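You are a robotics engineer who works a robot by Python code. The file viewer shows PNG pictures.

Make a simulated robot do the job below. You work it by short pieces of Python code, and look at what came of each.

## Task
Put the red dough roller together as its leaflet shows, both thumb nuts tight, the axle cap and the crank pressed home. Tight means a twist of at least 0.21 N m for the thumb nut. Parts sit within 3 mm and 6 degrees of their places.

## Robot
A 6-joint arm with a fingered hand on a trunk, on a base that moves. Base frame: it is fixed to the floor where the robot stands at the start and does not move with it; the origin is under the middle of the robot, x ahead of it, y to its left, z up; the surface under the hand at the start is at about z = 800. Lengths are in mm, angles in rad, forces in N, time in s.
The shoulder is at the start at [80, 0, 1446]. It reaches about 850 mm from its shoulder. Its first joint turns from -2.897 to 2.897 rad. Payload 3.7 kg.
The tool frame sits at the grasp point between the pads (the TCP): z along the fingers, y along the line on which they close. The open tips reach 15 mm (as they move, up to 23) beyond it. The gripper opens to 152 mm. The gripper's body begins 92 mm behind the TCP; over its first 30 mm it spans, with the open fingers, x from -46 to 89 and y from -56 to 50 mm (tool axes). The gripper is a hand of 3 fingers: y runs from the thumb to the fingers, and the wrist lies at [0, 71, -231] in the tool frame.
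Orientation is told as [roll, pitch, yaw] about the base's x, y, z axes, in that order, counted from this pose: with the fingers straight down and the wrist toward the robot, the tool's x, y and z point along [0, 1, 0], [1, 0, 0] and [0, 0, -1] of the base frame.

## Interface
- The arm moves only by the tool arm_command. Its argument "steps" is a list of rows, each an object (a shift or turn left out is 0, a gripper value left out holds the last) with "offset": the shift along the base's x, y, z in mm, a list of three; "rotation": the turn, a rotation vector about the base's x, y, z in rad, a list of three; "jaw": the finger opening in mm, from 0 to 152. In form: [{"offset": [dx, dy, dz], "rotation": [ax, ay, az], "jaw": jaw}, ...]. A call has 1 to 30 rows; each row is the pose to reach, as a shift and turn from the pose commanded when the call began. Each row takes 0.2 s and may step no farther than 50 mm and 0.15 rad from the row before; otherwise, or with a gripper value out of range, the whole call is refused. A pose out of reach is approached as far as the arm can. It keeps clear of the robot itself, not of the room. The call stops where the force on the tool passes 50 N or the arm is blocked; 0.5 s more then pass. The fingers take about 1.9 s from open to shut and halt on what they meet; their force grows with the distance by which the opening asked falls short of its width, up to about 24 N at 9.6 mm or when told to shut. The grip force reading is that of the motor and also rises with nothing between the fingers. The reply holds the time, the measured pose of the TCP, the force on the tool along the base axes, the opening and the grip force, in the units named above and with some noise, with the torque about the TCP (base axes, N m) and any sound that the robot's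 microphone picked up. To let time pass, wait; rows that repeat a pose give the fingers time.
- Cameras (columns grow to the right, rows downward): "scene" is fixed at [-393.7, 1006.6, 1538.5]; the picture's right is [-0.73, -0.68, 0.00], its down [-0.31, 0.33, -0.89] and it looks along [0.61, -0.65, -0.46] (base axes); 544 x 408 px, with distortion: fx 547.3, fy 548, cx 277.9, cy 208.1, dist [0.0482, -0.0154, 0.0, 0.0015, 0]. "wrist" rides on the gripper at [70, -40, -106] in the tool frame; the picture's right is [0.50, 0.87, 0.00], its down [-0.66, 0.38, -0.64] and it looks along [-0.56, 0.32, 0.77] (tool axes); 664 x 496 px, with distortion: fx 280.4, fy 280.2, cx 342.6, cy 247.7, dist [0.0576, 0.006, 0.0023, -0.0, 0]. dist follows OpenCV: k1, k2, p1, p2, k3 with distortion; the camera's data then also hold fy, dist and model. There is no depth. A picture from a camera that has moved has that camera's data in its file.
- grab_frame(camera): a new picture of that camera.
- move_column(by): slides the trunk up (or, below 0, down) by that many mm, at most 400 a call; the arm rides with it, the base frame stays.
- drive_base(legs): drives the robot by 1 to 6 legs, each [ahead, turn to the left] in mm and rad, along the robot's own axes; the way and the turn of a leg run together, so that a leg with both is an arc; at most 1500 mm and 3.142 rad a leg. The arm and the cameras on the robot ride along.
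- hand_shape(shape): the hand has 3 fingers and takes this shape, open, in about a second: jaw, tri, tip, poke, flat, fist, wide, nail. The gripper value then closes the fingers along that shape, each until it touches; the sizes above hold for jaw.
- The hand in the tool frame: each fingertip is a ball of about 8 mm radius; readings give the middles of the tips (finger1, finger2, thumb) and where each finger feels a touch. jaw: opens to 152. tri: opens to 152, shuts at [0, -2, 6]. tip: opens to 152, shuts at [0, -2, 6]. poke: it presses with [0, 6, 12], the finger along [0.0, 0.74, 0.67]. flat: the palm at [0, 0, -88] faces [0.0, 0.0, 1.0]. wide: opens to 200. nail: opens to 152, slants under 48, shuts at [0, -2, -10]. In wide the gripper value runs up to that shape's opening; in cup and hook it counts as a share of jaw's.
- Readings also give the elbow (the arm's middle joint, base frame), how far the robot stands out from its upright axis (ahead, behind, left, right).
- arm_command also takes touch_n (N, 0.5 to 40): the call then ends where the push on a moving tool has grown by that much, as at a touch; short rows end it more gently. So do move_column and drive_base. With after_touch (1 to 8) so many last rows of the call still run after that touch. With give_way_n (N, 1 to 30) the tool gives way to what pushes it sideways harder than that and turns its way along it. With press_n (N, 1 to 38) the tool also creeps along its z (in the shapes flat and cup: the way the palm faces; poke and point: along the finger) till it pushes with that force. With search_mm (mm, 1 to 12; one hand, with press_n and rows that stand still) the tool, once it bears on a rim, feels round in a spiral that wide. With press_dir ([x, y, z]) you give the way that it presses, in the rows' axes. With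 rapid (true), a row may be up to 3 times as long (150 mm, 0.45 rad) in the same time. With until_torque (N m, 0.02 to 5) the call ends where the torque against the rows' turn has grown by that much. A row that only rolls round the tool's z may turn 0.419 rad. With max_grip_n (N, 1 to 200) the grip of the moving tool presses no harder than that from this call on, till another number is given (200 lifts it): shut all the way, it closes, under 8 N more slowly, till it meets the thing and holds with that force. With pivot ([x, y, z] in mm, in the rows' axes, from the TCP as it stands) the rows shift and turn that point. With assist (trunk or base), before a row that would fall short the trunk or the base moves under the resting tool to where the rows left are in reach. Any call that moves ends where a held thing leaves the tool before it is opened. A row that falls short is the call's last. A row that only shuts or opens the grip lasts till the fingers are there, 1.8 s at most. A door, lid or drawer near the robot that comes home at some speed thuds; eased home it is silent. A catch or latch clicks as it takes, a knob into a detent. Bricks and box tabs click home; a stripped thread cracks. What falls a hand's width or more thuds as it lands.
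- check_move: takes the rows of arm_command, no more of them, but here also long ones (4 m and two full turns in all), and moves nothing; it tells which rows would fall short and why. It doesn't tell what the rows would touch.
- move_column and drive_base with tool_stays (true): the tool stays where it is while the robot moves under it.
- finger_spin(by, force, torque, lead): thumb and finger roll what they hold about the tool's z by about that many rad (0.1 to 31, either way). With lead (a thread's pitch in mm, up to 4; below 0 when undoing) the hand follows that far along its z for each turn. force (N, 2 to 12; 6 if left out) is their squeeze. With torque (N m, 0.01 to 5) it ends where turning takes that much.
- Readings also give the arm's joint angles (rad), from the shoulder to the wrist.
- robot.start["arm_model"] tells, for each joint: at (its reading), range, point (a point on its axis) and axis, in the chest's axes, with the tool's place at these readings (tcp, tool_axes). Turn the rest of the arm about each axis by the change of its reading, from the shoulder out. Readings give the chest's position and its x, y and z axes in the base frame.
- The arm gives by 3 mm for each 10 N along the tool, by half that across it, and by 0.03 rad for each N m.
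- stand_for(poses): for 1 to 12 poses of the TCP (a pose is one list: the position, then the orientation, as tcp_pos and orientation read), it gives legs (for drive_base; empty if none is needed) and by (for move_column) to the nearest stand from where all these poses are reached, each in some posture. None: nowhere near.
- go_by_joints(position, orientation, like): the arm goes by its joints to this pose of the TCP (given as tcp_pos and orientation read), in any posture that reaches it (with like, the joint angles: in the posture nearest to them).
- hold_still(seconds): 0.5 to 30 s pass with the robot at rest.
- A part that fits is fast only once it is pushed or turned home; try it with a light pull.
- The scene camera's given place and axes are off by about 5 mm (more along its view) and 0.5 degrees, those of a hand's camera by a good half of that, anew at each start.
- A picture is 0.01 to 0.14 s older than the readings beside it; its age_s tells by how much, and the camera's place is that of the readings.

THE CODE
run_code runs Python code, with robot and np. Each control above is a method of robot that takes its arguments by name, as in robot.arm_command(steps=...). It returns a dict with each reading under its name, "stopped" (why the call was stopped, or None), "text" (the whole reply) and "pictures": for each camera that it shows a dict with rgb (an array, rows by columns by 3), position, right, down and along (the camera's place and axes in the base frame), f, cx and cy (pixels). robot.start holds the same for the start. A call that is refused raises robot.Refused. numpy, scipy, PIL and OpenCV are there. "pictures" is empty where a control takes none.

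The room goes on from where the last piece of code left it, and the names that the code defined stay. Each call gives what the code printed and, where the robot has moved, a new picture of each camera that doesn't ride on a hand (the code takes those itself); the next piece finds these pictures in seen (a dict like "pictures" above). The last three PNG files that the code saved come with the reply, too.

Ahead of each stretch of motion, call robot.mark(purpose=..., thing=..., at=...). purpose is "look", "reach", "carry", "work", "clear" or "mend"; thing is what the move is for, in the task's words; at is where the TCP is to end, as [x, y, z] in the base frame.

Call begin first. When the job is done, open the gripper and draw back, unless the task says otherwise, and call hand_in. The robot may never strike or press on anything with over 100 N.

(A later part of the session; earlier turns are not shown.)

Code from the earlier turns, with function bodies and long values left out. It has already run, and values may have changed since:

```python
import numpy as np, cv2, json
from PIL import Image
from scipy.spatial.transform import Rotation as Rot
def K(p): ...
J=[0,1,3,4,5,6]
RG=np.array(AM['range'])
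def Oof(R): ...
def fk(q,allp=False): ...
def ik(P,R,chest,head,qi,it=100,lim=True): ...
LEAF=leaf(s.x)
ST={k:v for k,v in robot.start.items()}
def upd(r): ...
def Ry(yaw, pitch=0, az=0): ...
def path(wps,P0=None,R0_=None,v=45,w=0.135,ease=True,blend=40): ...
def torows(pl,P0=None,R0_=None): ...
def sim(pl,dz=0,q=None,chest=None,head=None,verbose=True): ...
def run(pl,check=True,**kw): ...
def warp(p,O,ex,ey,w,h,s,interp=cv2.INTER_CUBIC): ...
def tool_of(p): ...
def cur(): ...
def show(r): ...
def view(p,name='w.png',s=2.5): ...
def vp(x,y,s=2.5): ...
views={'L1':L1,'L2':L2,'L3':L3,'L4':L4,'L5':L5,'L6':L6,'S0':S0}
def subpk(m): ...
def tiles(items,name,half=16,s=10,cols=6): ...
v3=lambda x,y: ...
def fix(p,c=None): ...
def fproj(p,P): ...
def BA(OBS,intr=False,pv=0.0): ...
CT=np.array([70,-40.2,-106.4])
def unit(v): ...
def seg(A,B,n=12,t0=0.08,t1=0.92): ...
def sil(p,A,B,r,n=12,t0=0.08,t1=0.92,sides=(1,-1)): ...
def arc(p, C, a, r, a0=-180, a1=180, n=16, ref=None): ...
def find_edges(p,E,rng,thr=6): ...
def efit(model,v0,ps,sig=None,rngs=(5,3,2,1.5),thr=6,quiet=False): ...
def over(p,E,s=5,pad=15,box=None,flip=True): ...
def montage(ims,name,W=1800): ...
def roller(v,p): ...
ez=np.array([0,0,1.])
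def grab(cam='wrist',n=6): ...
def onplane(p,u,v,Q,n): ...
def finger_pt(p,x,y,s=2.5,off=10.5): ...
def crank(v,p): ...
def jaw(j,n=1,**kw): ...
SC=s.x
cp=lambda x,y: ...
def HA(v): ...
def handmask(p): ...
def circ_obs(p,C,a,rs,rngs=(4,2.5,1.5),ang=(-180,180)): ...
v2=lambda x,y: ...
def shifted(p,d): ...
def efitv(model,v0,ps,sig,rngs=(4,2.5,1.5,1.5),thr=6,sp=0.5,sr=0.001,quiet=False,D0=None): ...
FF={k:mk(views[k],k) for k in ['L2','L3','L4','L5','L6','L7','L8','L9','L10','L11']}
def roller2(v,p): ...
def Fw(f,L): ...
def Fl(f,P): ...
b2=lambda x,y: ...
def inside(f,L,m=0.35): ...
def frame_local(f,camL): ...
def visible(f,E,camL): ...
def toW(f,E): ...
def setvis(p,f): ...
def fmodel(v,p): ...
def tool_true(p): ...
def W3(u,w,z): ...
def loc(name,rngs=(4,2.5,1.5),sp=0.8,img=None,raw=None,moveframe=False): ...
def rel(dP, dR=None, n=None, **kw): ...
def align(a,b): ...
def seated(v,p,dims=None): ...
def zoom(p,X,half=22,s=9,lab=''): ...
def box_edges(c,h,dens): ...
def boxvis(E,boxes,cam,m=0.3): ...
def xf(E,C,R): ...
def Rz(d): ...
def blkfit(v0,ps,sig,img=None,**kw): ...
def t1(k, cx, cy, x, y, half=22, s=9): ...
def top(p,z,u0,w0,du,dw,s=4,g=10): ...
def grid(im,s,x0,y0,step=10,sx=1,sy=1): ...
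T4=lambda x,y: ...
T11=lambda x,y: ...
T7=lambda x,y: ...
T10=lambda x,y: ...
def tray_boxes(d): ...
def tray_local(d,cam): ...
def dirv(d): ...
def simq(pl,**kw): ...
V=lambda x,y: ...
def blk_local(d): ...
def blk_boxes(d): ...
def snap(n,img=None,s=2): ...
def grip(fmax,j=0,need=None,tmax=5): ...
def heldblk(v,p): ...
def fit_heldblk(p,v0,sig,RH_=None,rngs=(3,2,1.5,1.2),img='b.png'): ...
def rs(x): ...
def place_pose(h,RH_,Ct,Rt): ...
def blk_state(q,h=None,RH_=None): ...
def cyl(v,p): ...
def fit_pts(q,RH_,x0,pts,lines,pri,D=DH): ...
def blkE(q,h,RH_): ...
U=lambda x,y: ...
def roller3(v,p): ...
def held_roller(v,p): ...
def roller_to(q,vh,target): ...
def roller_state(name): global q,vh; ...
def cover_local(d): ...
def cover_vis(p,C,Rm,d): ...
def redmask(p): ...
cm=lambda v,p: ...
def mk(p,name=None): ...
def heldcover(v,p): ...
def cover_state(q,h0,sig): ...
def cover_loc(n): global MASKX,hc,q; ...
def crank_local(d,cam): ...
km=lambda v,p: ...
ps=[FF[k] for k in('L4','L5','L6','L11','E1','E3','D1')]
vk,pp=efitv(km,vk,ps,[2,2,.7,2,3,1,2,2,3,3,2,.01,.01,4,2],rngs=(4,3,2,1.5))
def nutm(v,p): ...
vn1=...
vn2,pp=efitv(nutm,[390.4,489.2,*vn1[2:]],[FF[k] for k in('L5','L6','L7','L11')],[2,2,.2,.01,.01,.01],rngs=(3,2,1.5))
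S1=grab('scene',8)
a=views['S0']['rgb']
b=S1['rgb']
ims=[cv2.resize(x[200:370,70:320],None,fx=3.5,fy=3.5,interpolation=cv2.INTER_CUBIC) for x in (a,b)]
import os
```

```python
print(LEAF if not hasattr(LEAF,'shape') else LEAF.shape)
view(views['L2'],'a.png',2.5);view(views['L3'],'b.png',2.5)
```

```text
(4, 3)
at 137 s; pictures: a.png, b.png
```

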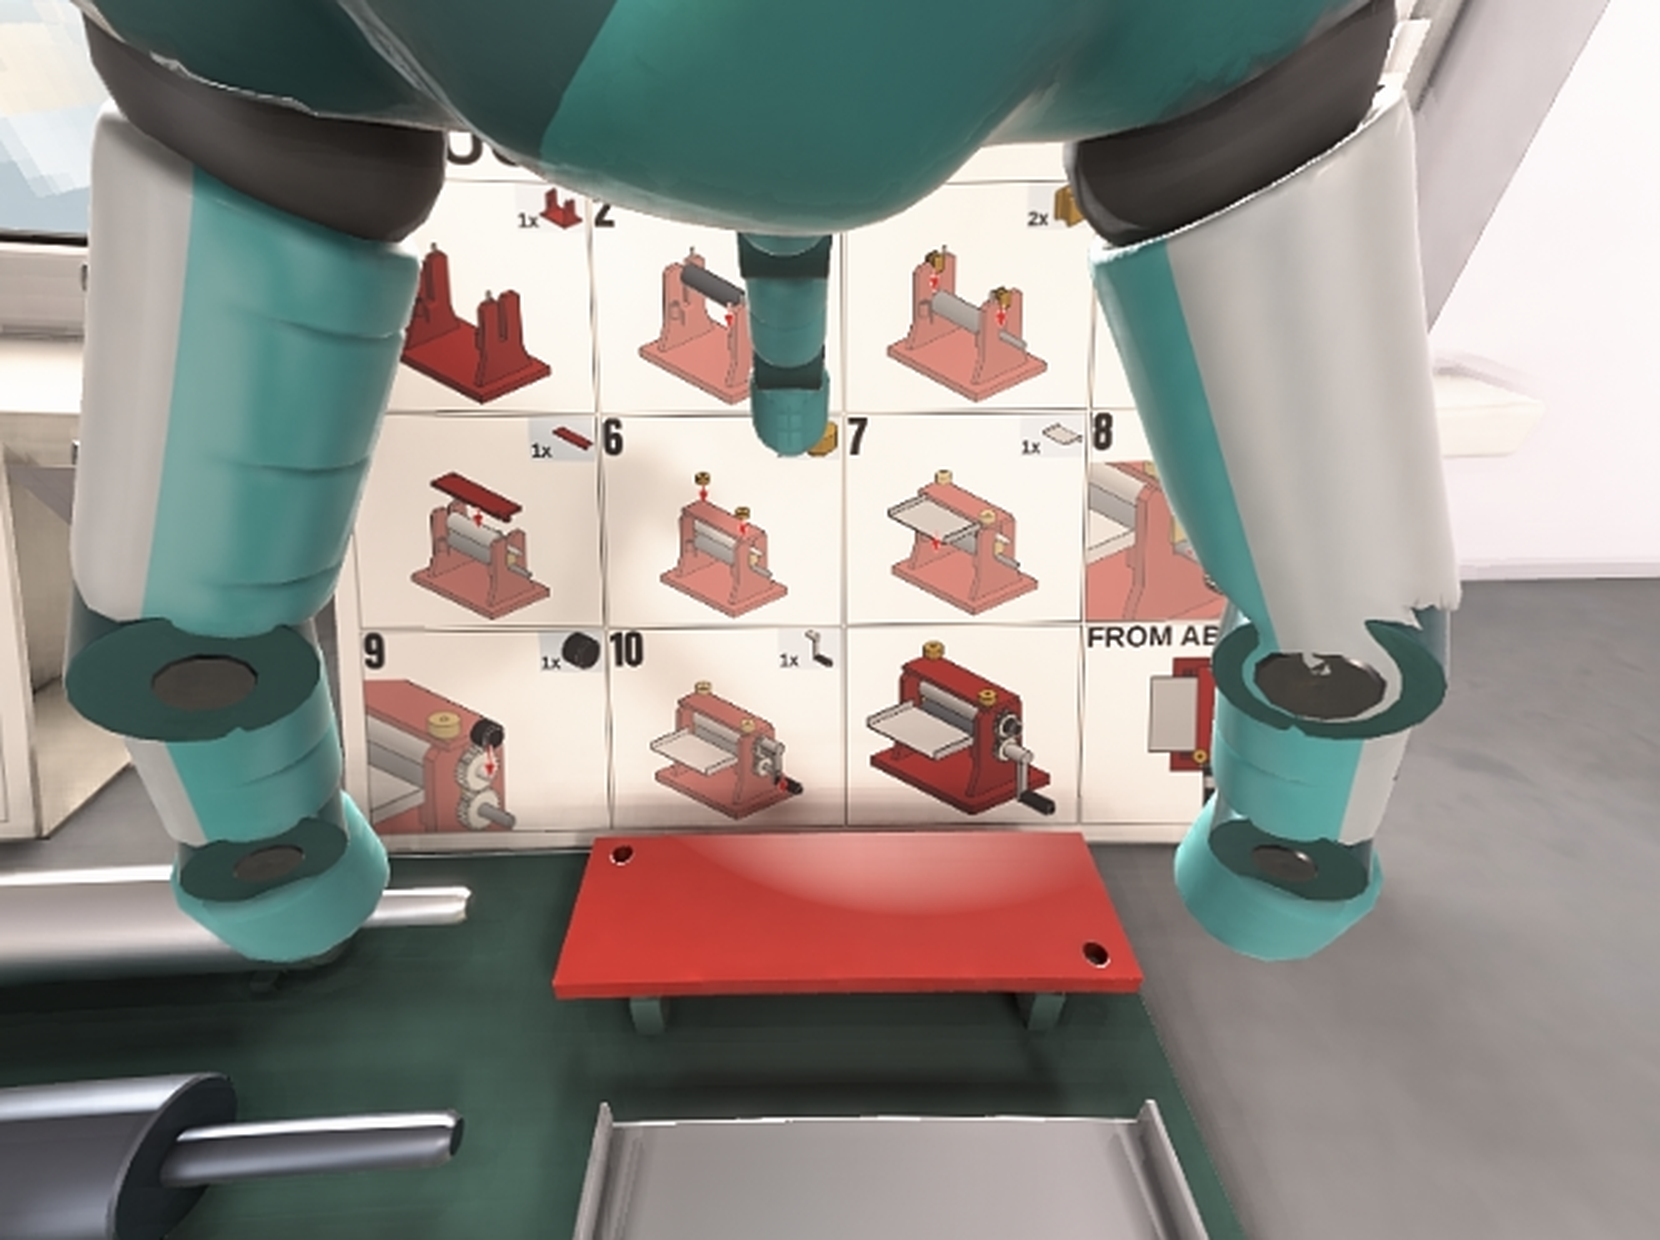

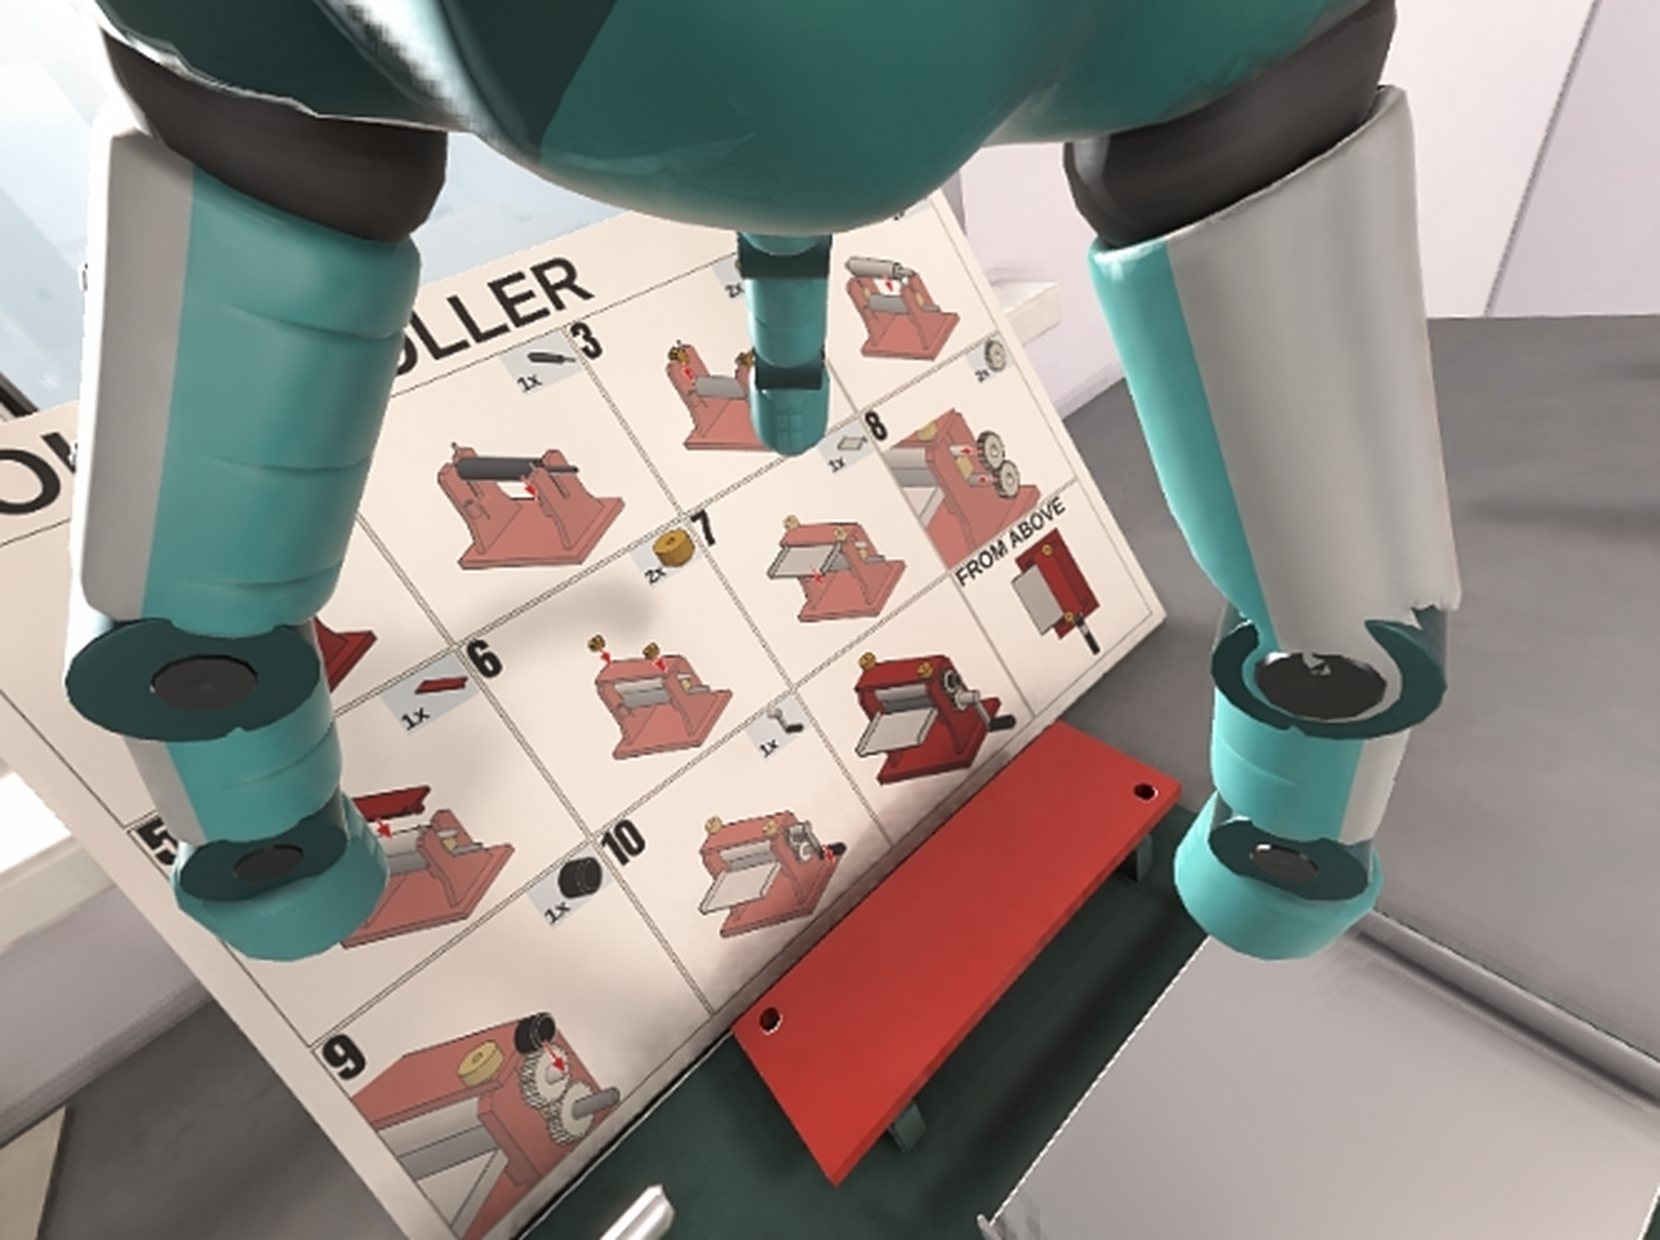

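```python
ims=[]
for k in ['B2','B4','D2','E2']:
    im=cv2.resize(views[k]['rgb'][::-1,::-1],None,fx=1.35,fy=1.35,interpolation=cv2.INTER_CUBIC);cv2.putText(im,k,(5,20),0,.7,(255,255,0),2);ims.append(im)
montage(ims,'a.png')
view(views['L6'],'b.png',2.5)
```

```text
at 137 s; pictures: a.png, b.png
```

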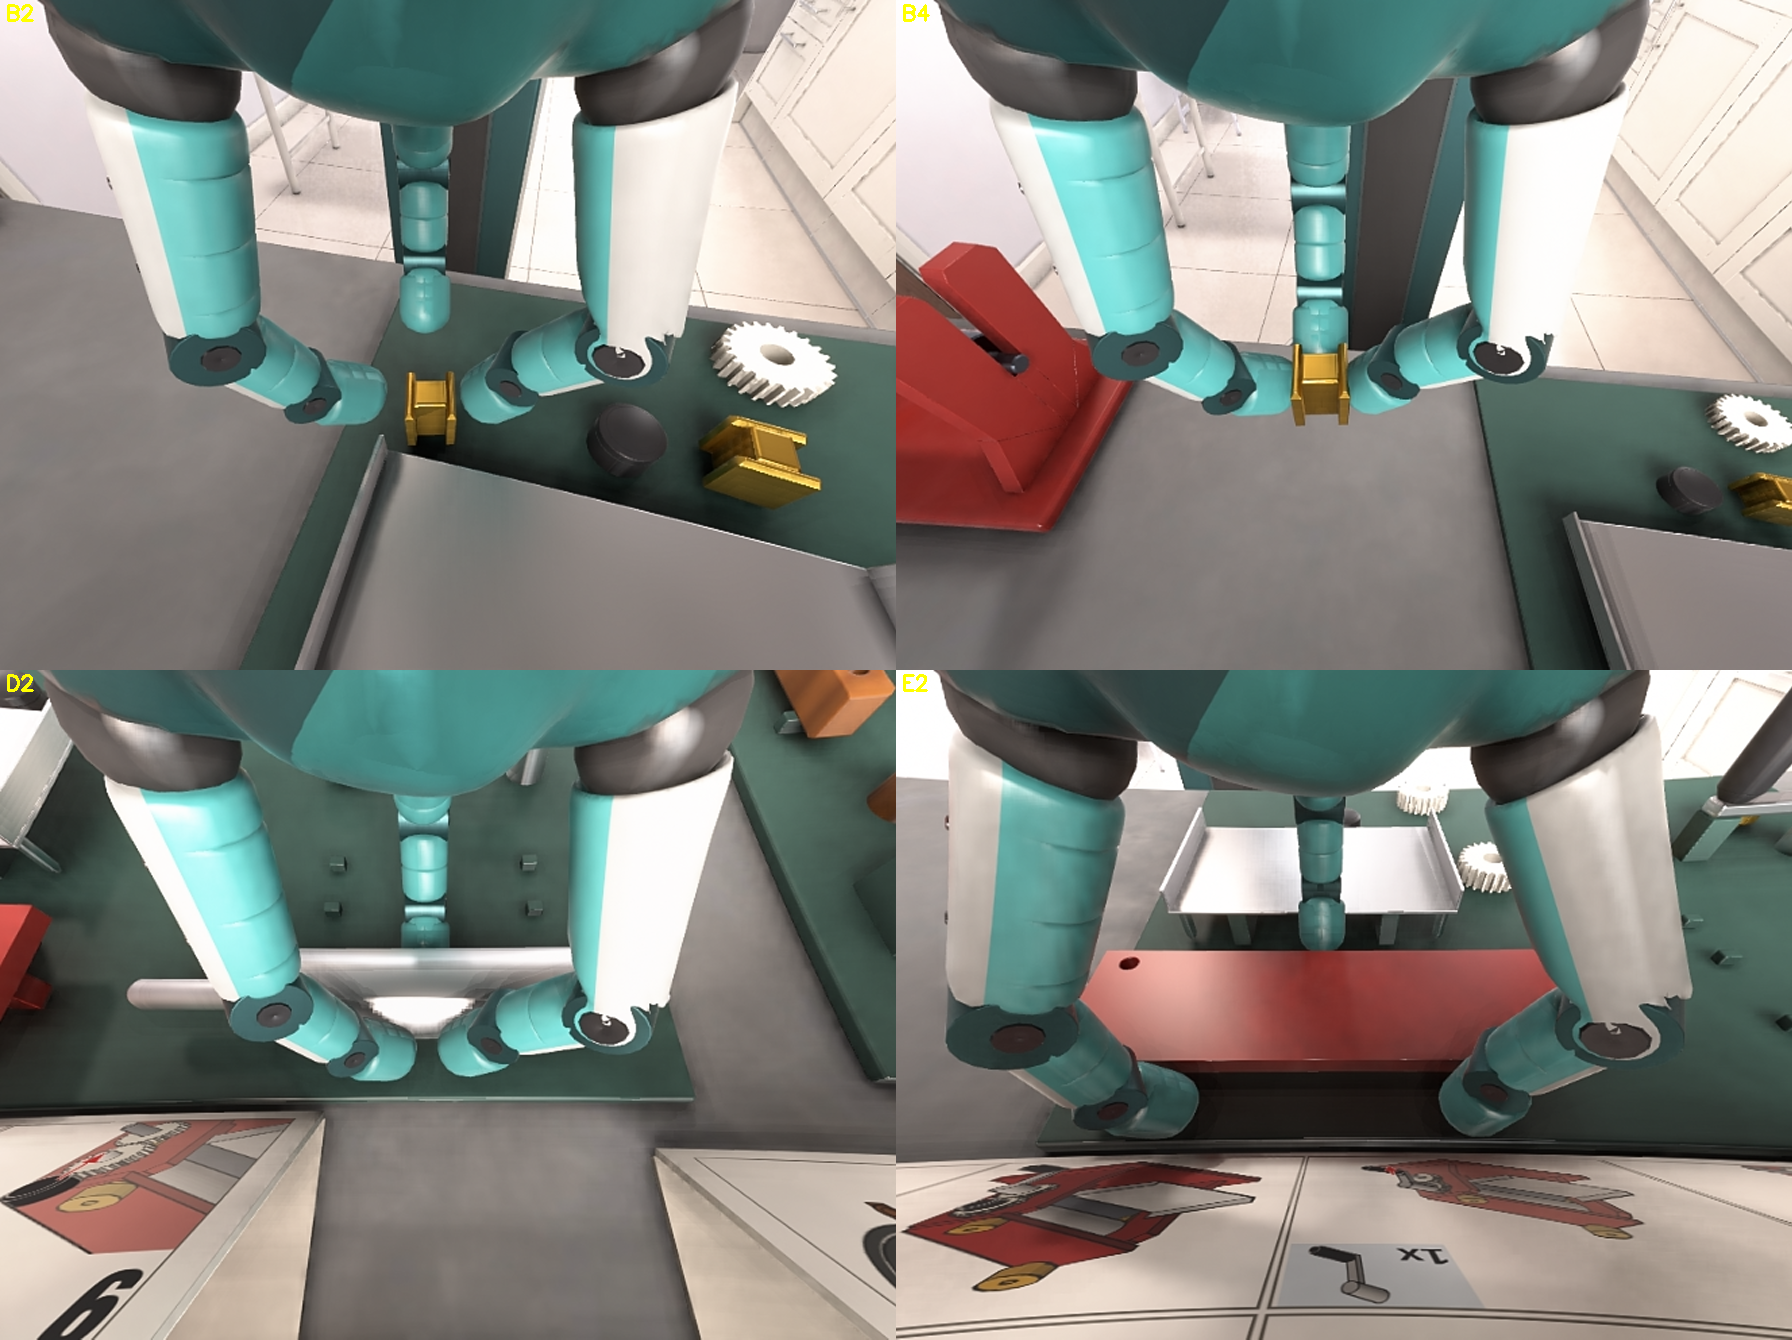

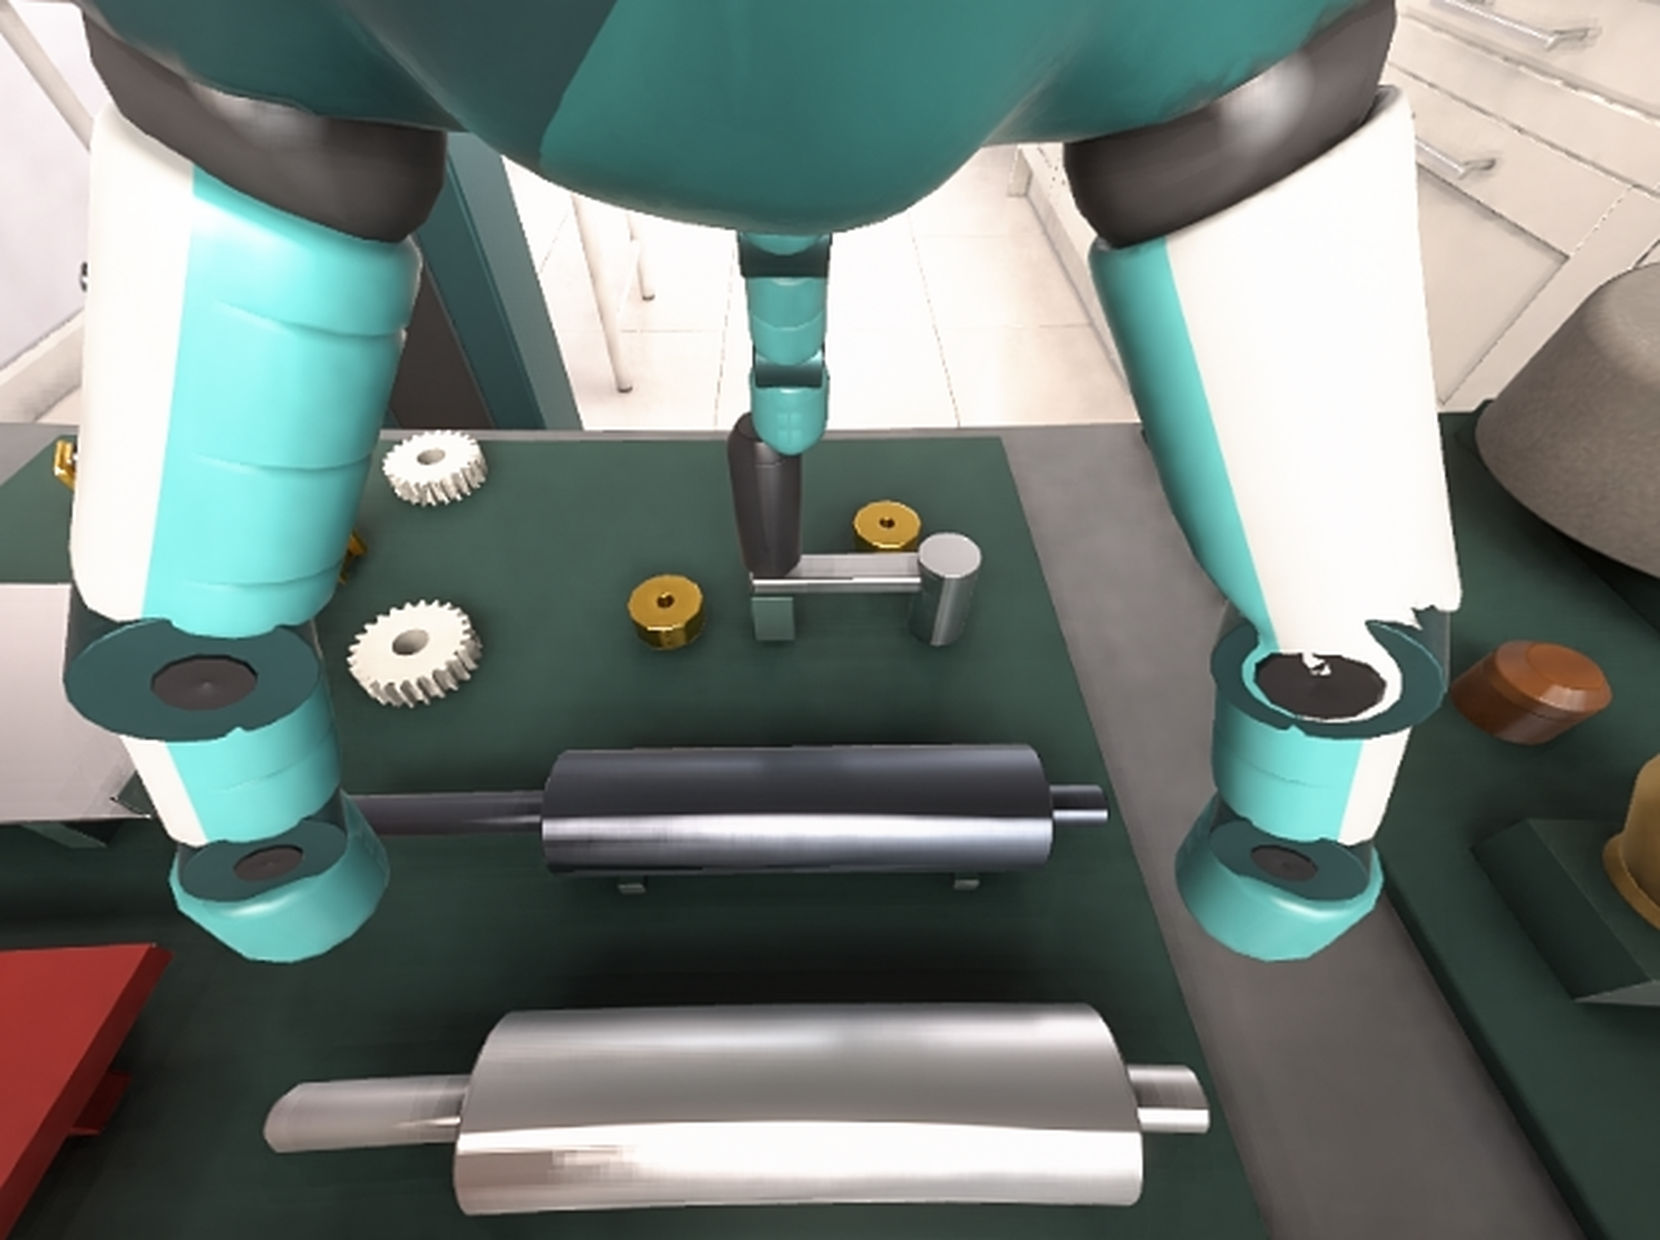

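```python
def joint(k,xy,s,which,hw):
    p=FF[k];P,R=tool_true(p);u,v=vp(xy[0],xy[1],s)
    d=np.array([np.sin(np.radians(60)),np.cos(np.radians(60)),0]) if which=='f' else np.array([0,-1.,0])
    n=np.cross([0,0,1.],d);n*=np.sign(n@CT)
    X=R.T@(onplane(p,u,v,P+R@n*hw,R@n)-P);return np.array([X@d,X[2]])
for k,s,L in [('B2',1.35,[(220,358),(315,404),(619,360),(510,388)]),('B4',1.35,[(1139-896,353),(1230-896,396),(1503-896,358),(1391-896,381)]),('E2',1.35,[(1019-896,1038-670),(1112-896,1110-670),(1618-896,1039-670),(1491-896,1091-670)]),('L6',2.5,[(205,684),(268,863),(1320,684),(1284,861)])]:
    print(k,[joint(k,xy,s,w,hw).round(1).tolist() for xy,w,hw in zip(L,'fftt',[10.5,9.5,11.5,10])])
```

```text
B2 [[54.6, -45.3], [41.8, -13.4], [54.6, -45.2], [34.4, -16.3]]
B4 [[50.4, -44.3], [36.2, -13.1], [52.4, -44.4], [29.7, -16.4]]
E2 [[68.3, -51.5], [66.5, -17.3], [69.4, -52.4], [57.7, -18.7]]
L6 [[69.7, -52.2], [80.8, -19.6], [68.4, -51.6], [80.3, -18.7]]
at 137 s; pictures: none, as the robot has not moved
```

```python
def hand_pts(Rt):
    # spheres (tool frame) of the hand at tip radius Rt
    out=[]
    kn=np.interp(Rt,[10,21,28,57,84],[46,50.5,54.6,68.5,70]);kz=np.interp(Rt,[21,28,57,84],[-44.3,-45.3,-51.5,-52])
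    for d,th in [((.866,.5),0),((-.866,.5),0),((0,-1),1)]:
        dj=np.interp(Rt,[10,21,28,57,84],[26,36.2,42,66.5,81] if not th else [20,29.7,35,58,80]);dz=np.interp(Rt,[21,57,84],[-13,-17,-19.5])
        pl=[(Rt,6,8.5),(dj,dz,10),(kn,kz,11.5),(36,-92,13)]
        for a,b in zip(pl[:-1],pl[1:]):
            for t in np.linspace(0,1,6):
                r,z,rad=np.array(a)*(1-t)+np.array(b)*t;out.append([d[0]*r,d[1]*r,z,rad])
    out+=[[0,0,-125,38],[20,12,-115,26],[-20,12,-115,26],[0,-24,-115,26],[70,-40,-112,20],[45,-26,-125,14],[0,25,-165,35],[0,50,-200,38],[0,71,-231,42]]
    return np.array(out)
def dseg(X,A,B):
    A=np.array(A,float);B=np.array(B,float);t=np.clip((X-A)@(B-A)/((B-A)@(B-A)),0,1);return np.linalg.norm(X-A-t[:,None]*(B-A),axis=1)
def dcyl(X,c,r,z0,z1):
    dr=np.hypot(X[:,0]-c[0],X[:,1]-c[1])-r;dz=np.maximum(X[:,2]-z1,z0-X[:,2]);return np.where((dr>0)&(dz>0),np.hypot(dr,dz),np.maximum(dr,dz))
HUB=np.array([429.6,510.2]);HDL=np.array([434.8,446.2])
def clear_crank(P,R,Rt,ups=(0,10,20,35,50,70,90)):
    H=hand_pts(Rt);m=99
    for up in ups:
        X=H[:,:3]@R.T+P-R[:,2]*up
        d=np.minimum.reduce([dcyl(X,HUB,11.1,808,847.5),dcyl(X,HDL,11.1,808,903),dseg(X,np.r_[HUB,837],np.r_[HDL,837])-8])
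        m=min(m,(d-H[:,3]).min())
    return m
def reach(P,R,chest,head=0,seeds=None):
    best=None
    az=np.arctan2(*(Rz(-np.degrees(head))@(np.array(P)-chest)-[80,0,0])[1::-1])
    yaw=np.arctan2(*(R[:2,1][::-1]))-head
    for q5 in(-1,0,1):
      for q7 in (-2.2,-1.1,0,1.1,2.2):
        q,ep,er=ik(P,R,np.array(chest,float),head,[-az,.8,0,.8,q5,-1.6,q7],it=40)
        if ep<0.3 and er<0.003:
            mg=min((q[J]-RG[J,0]).min(),(RG[J,1]-q[J]).min())
            if best is None or mg>best[0]: best=(mg,q)
            if abs(q[4])<1.3: return best
    return best
N1=np.array([439.3,404.6,820.]);N2=np.array([390.1,489.7,820.])
for yaw in (-45,-40,-35,-30,-24,-15,85,96,105,200,210,216,225):
    R=Ry(yaw);print('n1',yaw,'%.1f'%clear_crank(N1-6*R[:,2],R,27))
for tilt in (0,5,10,15):
    print('n2',tilt,[(yaw,round(clear_crank(N2-6*Ry(yaw,tilt,0)[:,2],Ry(yaw,tilt,0),26),1)) for yaw in (-135,-130,-125,-120,-115,-15,-10,-5,0,5,105,110,115,120,125)])
```

```text
n1 -45 4.3
n1 -40 7.5
n1 -35 10.6
n1 -30 13.7
n1 -24 17.0
n1 -15 12.1
n1 85 10.6
n1 96 17.1
n1 105 12.1
n1 200 7.5
n1 210 13.7
n1 216 17.1
n1 225 12.1
n2 0 [(-135, np.float64(-7.1)), (-130, np.float64(-3.9)), (-125, np.float64(-0.7)), (-120, np.float64(-4.4)), (-115, np.float64(-8.5)), (-15, np.float64(-8.0)), (-10, np.float64(-4.2)), (-5, np.float64(-0.5)), (0, np.float64(-4.4)), (5, np.float64(-8.5)), (105, np.float64(-8.0)), (110, np.float64(-4.2)), (115, np.float64(-0.5)), (120, np.float64(-4.4)), (125, np.float64(-8.5))]
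n2 5 [(-135, np.float64(-4.9)), (-130, np.float64(-1.8)), (-125, np.float64(1.4)), (-120, np.float64(0.1)), (-115, np.float64(-4.0)), (-15, np.float64(-6.1)), (-10, np.float64(-2.5)), (-5, np.float64(1.0)), (0, np.float64(0.1)), (5, np.float64(-4.0)), (105, np.float64(-6.1)), (110, np.float64(-2.5)), (115, np.float64(1.0)), (120, np.float64(0.1)), (125, np.float64(-4.0))]
n2 10 [(-135, np.float64(-2.1)), (-130, np.float64(0.7)), (-125, np.float64(3.7)), (-120, np.float64(4.8)), (-115, np.float64(0.8)), (-15, np.float64(-4.3)), (-10, np.float64(-0.9)), (-5, np.float64(2.6)), (0, np.float64(4.8)), (5, np.float64(0.8)), (105, np.float64(-4.3)), (110, np.float64(-0.9)), (115, np.float64(2.6)), (120, np.float64(4.8)), (125, np.float64(0.8))]
n2 15 [(-135, np.float64(0.8)), (-130, np.float64(3.2)), (-125, np.float64(5.5)), (-120, np.float64(7.4)), (-115, np.float64(5.7)), (-15, np.float64(-2.3)), (-10, np.float64(1.0)), (-5, np.float64(4.1)), (0, np.float64(6.9)), (5, np.float64(5.7)), (105, np.float64(-2.3)), (110, np.float64(1.0)), (115, np.float64(4.1)), (120, np.float64(6.9)), (125, np.float64(5.7))]
at 137 s; pictures: none, as the robot has not moved
```

```python
def rr(P,R,cz,**k):
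    b=reach(P,R,[0.5,0,cz],**k);return None if b is None else (round(b[0],2),b[1][J].round(2).tolist())
for cz in (1200,1250,1300,1350,1400):
    print('cz',cz)
    for yaw in(-35,-28,90,205):
        R=Ry(yaw);print('  n1',yaw,rr(N1-6*R[:,2],R,cz))
    for yaw,t,az in((-121,10,0),(-121,12,-20),(-121,12,20),(-1,10,0),(-1,12,20),(119,10,0),(119,12,20)):
        R=Ry(yaw,t,az);print('  n2',yaw,t,az,'%.1f'%clear_crank(N2-6*R[:,2],R,26),rr(N2-6*R[:,2],R,cz))
```

```text
cz 1200
  n1 -35 (np.float64(0.07), [-0.72, 0.92, 0.93, 0.73, -1.93, 1.57])
  n1 -28 (np.float64(0.03), [-0.72, 0.96, 0.84, 0.71, -1.98, 1.44])
  n1 90 None
  n1 205 (np.float64(0.26), [-0.9, 0.65, 1.47, -0.3, -1.48, -2.75])
  n2 -121 10 0 5.6 None
  n2 -121 12 -20 6.5 None
  n2 -121 12 20 6.3 None
  n2 -1 10 0 5.2 None
  n2 -1 12 20 5.2 (np.float64(0.08), [-0.96, 1.05, 0.68, 0.48, -1.93, 1.07])
  n2 119 10 0 5.2 None
  n2 119 12 20 5.2 (np.float64(0.12), [-1.17, 1.09, 0.52, -0.72, -1.89, -0.97])
cz 1250
  n1 -35 (np.float64(0.21), [-0.72, 0.9, 0.76, 0.7, -1.8, 1.45])
  n1 -28 (np.float64(0.18), [-0.72, 0.96, 0.65, 0.67, -1.83, 1.31])
  n1 90 None
  n1 205 (np.float64(0.3), [-0.9, 0.6, 1.37, -0.3, -1.33, -2.7])
  n2 -121 10 0 5.6 None
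  n2 -121 12 -20 6.5 None
  n2 -121 12 20 6.3 None
  n2 -1 10 0 5.2 None
  n2 -1 12 20 5.2 (np.float64(0.07), [-0.96, 1.22, 0.1, 0.45, -1.57, 0.89])
  n2 119 10 0 5.2 None
  n2 119 12 20 5.2 None
cz 1300
  n1 -35 (np.float64(0.02), [-0.72, 1.13, 0.05, 0.68, -1.43, 1.14])
  n1 -28 None
  n1 90 None
  n1 205 (np.float64(0.36), [-0.9, 0.57, 1.23, -0.32, -1.17, -2.65])
  n2 -121 10 0 5.6 None
  n2 -121 12 -20 6.5 None
  n2 -121 12 20 6.3 None
  n2 -1 10 0 5.2 None
  n2 -1 12 20 5.2 None
  n2 119 10 0 5.2 None
  n2 119 12 20 5.2 None
cz 1350
  n1 -35 None
  n1 -28 None
  n1 90 None
  n1 205 (np.float64(0.43), [-0.9, 0.57, 1.04, -0.35, -0.99, -2.57])
  n2 -121 10 0 5.6 None
  n2 -121 12 -20 6.5 None
  n2 -121 12 20 6.3 None
  n2 -1 10 0 5.2 None
  n2 -1 12 20 5.2 None
  n2 119 10 0 5.2 None
  n2 119 12 20 5.2 None
cz 1400
  n1 -35 None
  n1 -28 None
  n1 90 None
  n1 205 (np.float64(0.54), [-0.9, 0.62, 0.75, -0.43, -0.77, -2.46])
  n2 -121 10 0 5.6 (np.float64(0.09), [-1.07, 0.74, 0.48, -0.33, -0.45, -2.91])
  n2 -121 12 -20 6.5 None
  n2 -121 12 20 6.3 (np.float64(0.05), [-1.07, 0.63, 0.67, -0.28, -0.45, -2.96])
  n2 -1 10 0 5.2 None
  n2 -1 12 20 5.2 None
  n2 119 10 0 5.2 None
  n2 119 12 20 5.2 None
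at 137 s; pictures: none, as the robot has not moved
```

```python
SA=W3(19.85,80.85,0);SB=W3(-19.85,-80.85,0);print(SA,SB)
for cz in (1390,1430):
    for nm,S in (('A',SA),('B',SB)):
        for yaw in (130,110,90,70,50,30,10):
            print(cz,nm,yaw,rr(S+[0,0,980],Ry(yaw),cz))
qa=np.array(ST['joint angles']);ch=np.array(ST['chest position'])
qb=reach(np.array([432,395,1010.]),Ry(207),ch)[1];print(qa,qb)
for t in np.linspace(0,1,11):
    P,R,pts,_=fk(qa+(qb-qa)*t,True);print(np.round(P+ch),np.round(R[:,2],2),'elb',np.round(pts[2]+ch))
```

```text
[ 464.58 -221.73    0.  ] [ 436.55 -385.85    0.  ]
1390 A 130 (np.float64(0.19), [0.46, 0.34, 1.87, -0.26, -1.56, -2.82])
1390 A 110 (np.float64(0.35), [0.41, 0.38, 1.81, -0.49, -1.66, -2.51])
1390 A 90 (np.float64(0.21), [0.37, 0.43, 1.72, -0.66, -1.8, -2.22])
1390 A 70 (np.float64(0.04), [0.36, 0.5, 1.61, -0.77, -1.96, -1.95])
1390 A 50 None
1390 A 30 None
1390 A 10 None
1390 B 130 None
1390 B 110 (np.float64(0.27), [0.77, 0.57, 1.49, -0.29, -1.41, -2.74])
1390 B 90 (np.float64(0.49), [0.72, 0.61, 1.4, -0.5, -1.51, -2.4])
1390 B 70 (np.float64(0.35), [0.7, 0.68, 1.28, -0.65, -1.65, -2.08])
1390 B 50 (np.float64(0.2), [0.69, 0.76, 1.11, -0.72, -1.8, -1.76])
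1390 B 30 (np.float64(0.06), [0.7, 0.86, 0.91, -0.71, -1.94, -1.43])
1390 B 10 None
1430 A 130 (np.float64(0.22), [0.46, 0.29, 1.79, -0.26, -1.43, -2.78])
1430 A 110 (np.float64(0.47), [0.41, 0.33, 1.73, -0.49, -1.54, -2.44])
1430 A 90 (np.float64(0.31), [0.37, 0.39, 1.63, -0.65, -1.69, -2.14])
1430 A 70 (np.float64(0.14), [0.36, 0.46, 1.52, -0.74, -1.87, -1.85])
1430 A 50 None
1430 A 30 None
1430 A 10 None
1430 B 130 None
1430 B 110 (np.float64(0.3), [0.77, 0.53, 1.39, -0.3, -1.29, -2.7])
1430 B 90 (np.float64(0.61), [0.72, 0.58, 1.31, -0.51, -1.4, -2.33])
1430 B 70 (np.float64(0.46), [0.7, 0.65, 1.17, -0.65, -1.55, -2.0])
1430 B 50 (np.float64(0.31), [0.69, 0.74, 0.99, -0.71, -1.7, -1.67])
1430 B 30 (np.float64(0.18), [0.7, 0.86, 0.75, -0.67, -1.83, -1.33])
1430 B 10 (np.float64(0.2), [0.72, 1.1, 0.24, -0.54, -1.78, -0.89])
[ 0.81  0.71  0.    1.03  0.7  -1.95  1.39] [-0.9   0.53  0.    1.36 -0.28 -1.25 -2.71]
[ 465. -302. 1012.] [ 0.    0.01 -1.  ] elb [ 253. -178. 1232.]
[ 549. -263. 1011.] [ 0.26 -0.14 -0.96] elb [ 277. -144. 1228.]
[ 624. -194. 1021.] [ 0.52 -0.13 -0.84] elb [ 295. -107. 1224.]
[ 677.  -97. 1037.] [ 0.71  0.04 -0.71] elb [ 306.  -67. 1219.]
[ 697.   17. 1050.] [ 0.74  0.31 -0.59] elb [ 310.  -28. 1215.]
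[ 680.  132. 1056.] [ 0.61  0.58 -0.54] elb [ 307.   11. 1211.]
[ 634.  232. 1052.] [ 0.35  0.74 -0.57] elb [ 298.   49. 1207.]
[ 572.  305. 1039.] [ 0.07  0.73 -0.68] elb [ 282.   83. 1204.]
[ 510.  351. 1022.] [-0.13  0.55 -0.82] elb [ 261.  114. 1200.]
[ 462.  376. 1010.] [-0.16  0.27 -0.95] elb [ 236.  139. 1196.]
[ 432.  395. 1010.] [ 0.  0. -1.] elb [ 207.  160. 1193.]
at 137 s; pictures: none, as the robot has not moved
```

```python
def swing(P0,R0_,P1,yaw0,yaw1,Rend=None,tau=22,wid=75,zarc=0,v=45,w=0.26,jaw=None,xarc=0,zfun=None):
    # smooth move with a long turn; the hand leans outward where it passes the arm's own azimuth
    S=np.linspace(0,1,400);out=[];ch=np.array(ST['chest position']);hd=ST['robot x, y, heading'][2];sh=ch+80*np.array([np.cos(hd),np.sin(hd),0])
    d0=Rot.from_matrix(R0_@Ry(yaw0).T).as_rotvec();d1=np.zeros(3) if Rend is None else Rot.from_matrix(Rend@Ry(yaw1).T).as_rotvec()
    for s in S:
        P=P0+(np.array(P1)-P0)*s;P[2]=(P0[2]+(P1[2]-P0[2])*(s**3 if P1[2]<P0[2] else 1-(1-s)**3)+zarc*np.sin(np.pi*s)) if zfun is None else zfun(s);P[0]+=xarc*np.sin(np.pi*s)
        az=np.degrees(np.arctan2(P[1]-sh[1],P[0]-sh[0]));y=yaw0+(yaw1-yaw0)*s;rho=y-az
        t=tau*np.exp(-(rho/wid)**2)*min(1,s/0.15,(1-s)/0.15)
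        out.append((P,Rot.from_rotvec(d0*(1-s)+d1*s).as_matrix()@Ry(y,t,az)))
    L=np.r_[0,np.cumsum([max(np.linalg.norm(b[0]-a[0])/v,np.linalg.norm(Rot.from_matrix(b[1]@a[1].T).as_rotvec())/w) for a,b in zip(out[:-1],out[1:])])]
    n=int(np.ceil(L[-1]+2));wt=np.ones(n);wt[:2]=[.35,.7];wt[-2:]=[.65,.3];ss=np.cumsum(wt)/wt.sum()*L[-1]
    return [out[min(np.searchsorted(L,x-1e-9),399)]+(jaw,) for x in ss]
P0,R0_=cur();print(P0,np.degrees(Oof(R0_)))
pl=swing(P0,R0_,np.array([439.3,404.6,932]),-114.3,209,tau=26,zarc=10,jaw=42)
print(len(pl));o=sim(pl)
```

```text
[ 465.68 -302.04 1012.24] [  -0.15    0.49 -114.33]
24
[ 465. -290. 1013.] [ 0.78  0.68  1.09  0.7  -2.    1.33] err 0 0.00 elb [ 252. -170. 1225.] wr [ 439. -356. 1243.]
[ 464. -268. 1014.] [ 0.74  0.62  1.21  0.68 -2.01  1.23] err 19 0.09 elb [ 248. -154. 1212.] wr [ 440. -331. 1246.]
[ 463. -238. 1015.] [ 0.69  0.53  1.4   0.64 -2.01  1.07] err 45 0.20 elb [ 237. -128. 1192.] wr [ 435. -292. 1253.]
[ 462. -208. 1016.] [ 0.63  0.42  1.62  0.57 -2.01  0.87] err 62 0.27 elb [ 220. -100. 1172.] wr [ 421. -247. 1259.]
[ 461. -178. 1017.] [ 0.55  0.34  1.77  0.47 -2.01  0.67] err 77 0.33 elb [ 207.  -77. 1159.] wr [ 413. -205. 1264.]
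[ 460. -146. 1018.] [ 0.46  0.29  1.88  0.34 -2.01  0.46] err 96 0.41 elb [ 199.  -58. 1152.] wr [ 410. -163. 1272.]
[ 459. -113. 1018.] [ 0.34  0.25  1.97  0.19 -2.01  0.24] err 111 0.46 elb [ 192.  -39. 1147.] wr [ 408. -117. 1279.]
[ 457.  -81. 1018.] [ 0.22  0.22  2.03  0.02 -2.01  0.02] err 118 0.49 elb [ 187.  -23. 1144.] wr [ 407.  -73. 1282.]
[ 456.  -47. 1018.] [ 0.08  0.21  2.05 -0.15 -2.01 -0.21] err 119 0.49 elb [ 185.   -8. 1142.] wr [ 408.  -26. 1281.]
[ 455.  -13. 1016.] [-0.05  0.2   2.03 -0.32 -2.01 -0.43] err 112 0.47 elb [ 184.    6. 1142.] wr [ 411.   18. 1276.]
[ 454.   19. 1015.] [-0.17  0.21  1.99 -0.45 -2.01 -0.64] err 99 0.42 elb [ 185.   19. 1143.] wr [ 413.   58. 1269.]
[ 452.   52. 1012.] [-0.29  0.23  1.93 -0.56 -2.01 -0.84] err 82 0.36 elb [ 187.   32. 1144.] wr [ 415.   99. 1260.]
[ 451.   84. 1009.] [-0.38  0.25  1.86 -0.64 -2.01 -1.01] err 63 0.28 elb [ 189.   44. 1146.] wr [ 414.  135. 1250.]
[ 450.  116. 1005.] [-0.47  0.27  1.79 -0.7  -2.01 -1.18] err 42 0.19 elb [ 191.   57. 1149.] wr [ 411.  169. 1241.]
[ 449.  148. 1001.] [-0.56  0.29  1.73 -0.73 -2.01 -1.33] err 19 0.09 elb [ 192.   70. 1152.] wr [ 406.  202. 1232.]
[448. 180. 995.] [-0.63  0.31  1.66 -0.75 -1.99 -1.48] err 0 0.00 elb [ 192.   82. 1155.] wr [ 398.  232. 1225.]
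[446. 213. 989.] [-0.7   0.34  1.59 -0.74 -1.86 -1.63] err 0 0.00 elb [ 192.   95. 1159.] wr [ 389.  261. 1218.]
[445. 245. 981.] [-0.76  0.36  1.53 -0.72 -1.73 -1.77] err 0 0.00 elb [ 192.  106. 1162.] wr [ 381.  285. 1211.]
[444. 277. 973.] [-0.81  0.39  1.46 -0.68 -1.58 -1.91] err 0 0.00 elb [ 192.  117. 1166.] wr [ 374.  305. 1203.]
[443. 309. 964.] [-0.84  0.42  1.38 -0.62 -1.43 -2.06] err 0 0.00 elb [ 194.  127. 1171.] wr [ 370.  323. 1194.]
[442. 343. 954.] [-0.87  0.46  1.27 -0.53 -1.26 -2.24] err 0 0.00 elb [ 198.  139. 1178.] wr [ 369.  340. 1184.]
[440. 374. 943.] [-0.88  0.5   1.15 -0.43 -1.09 -2.43] err 0 0.00 elb [ 204.  152. 1187.] wr [ 372.  355. 1174.]
[440. 396. 935.] [-0.89  0.55  1.05 -0.35 -0.98 -2.58] err 0 0.00 elb [ 211.  162. 1195.] wr [ 375.  366. 1166.]
[439. 405. 932.] [-0.9   0.57  1.   -0.31 -0.93 -2.65] err 0 0.00 elb [ 214.  167. 1200.] wr [ 378.  370. 1163.]
at 137 s; pictures: none, as the robot has not moved
```

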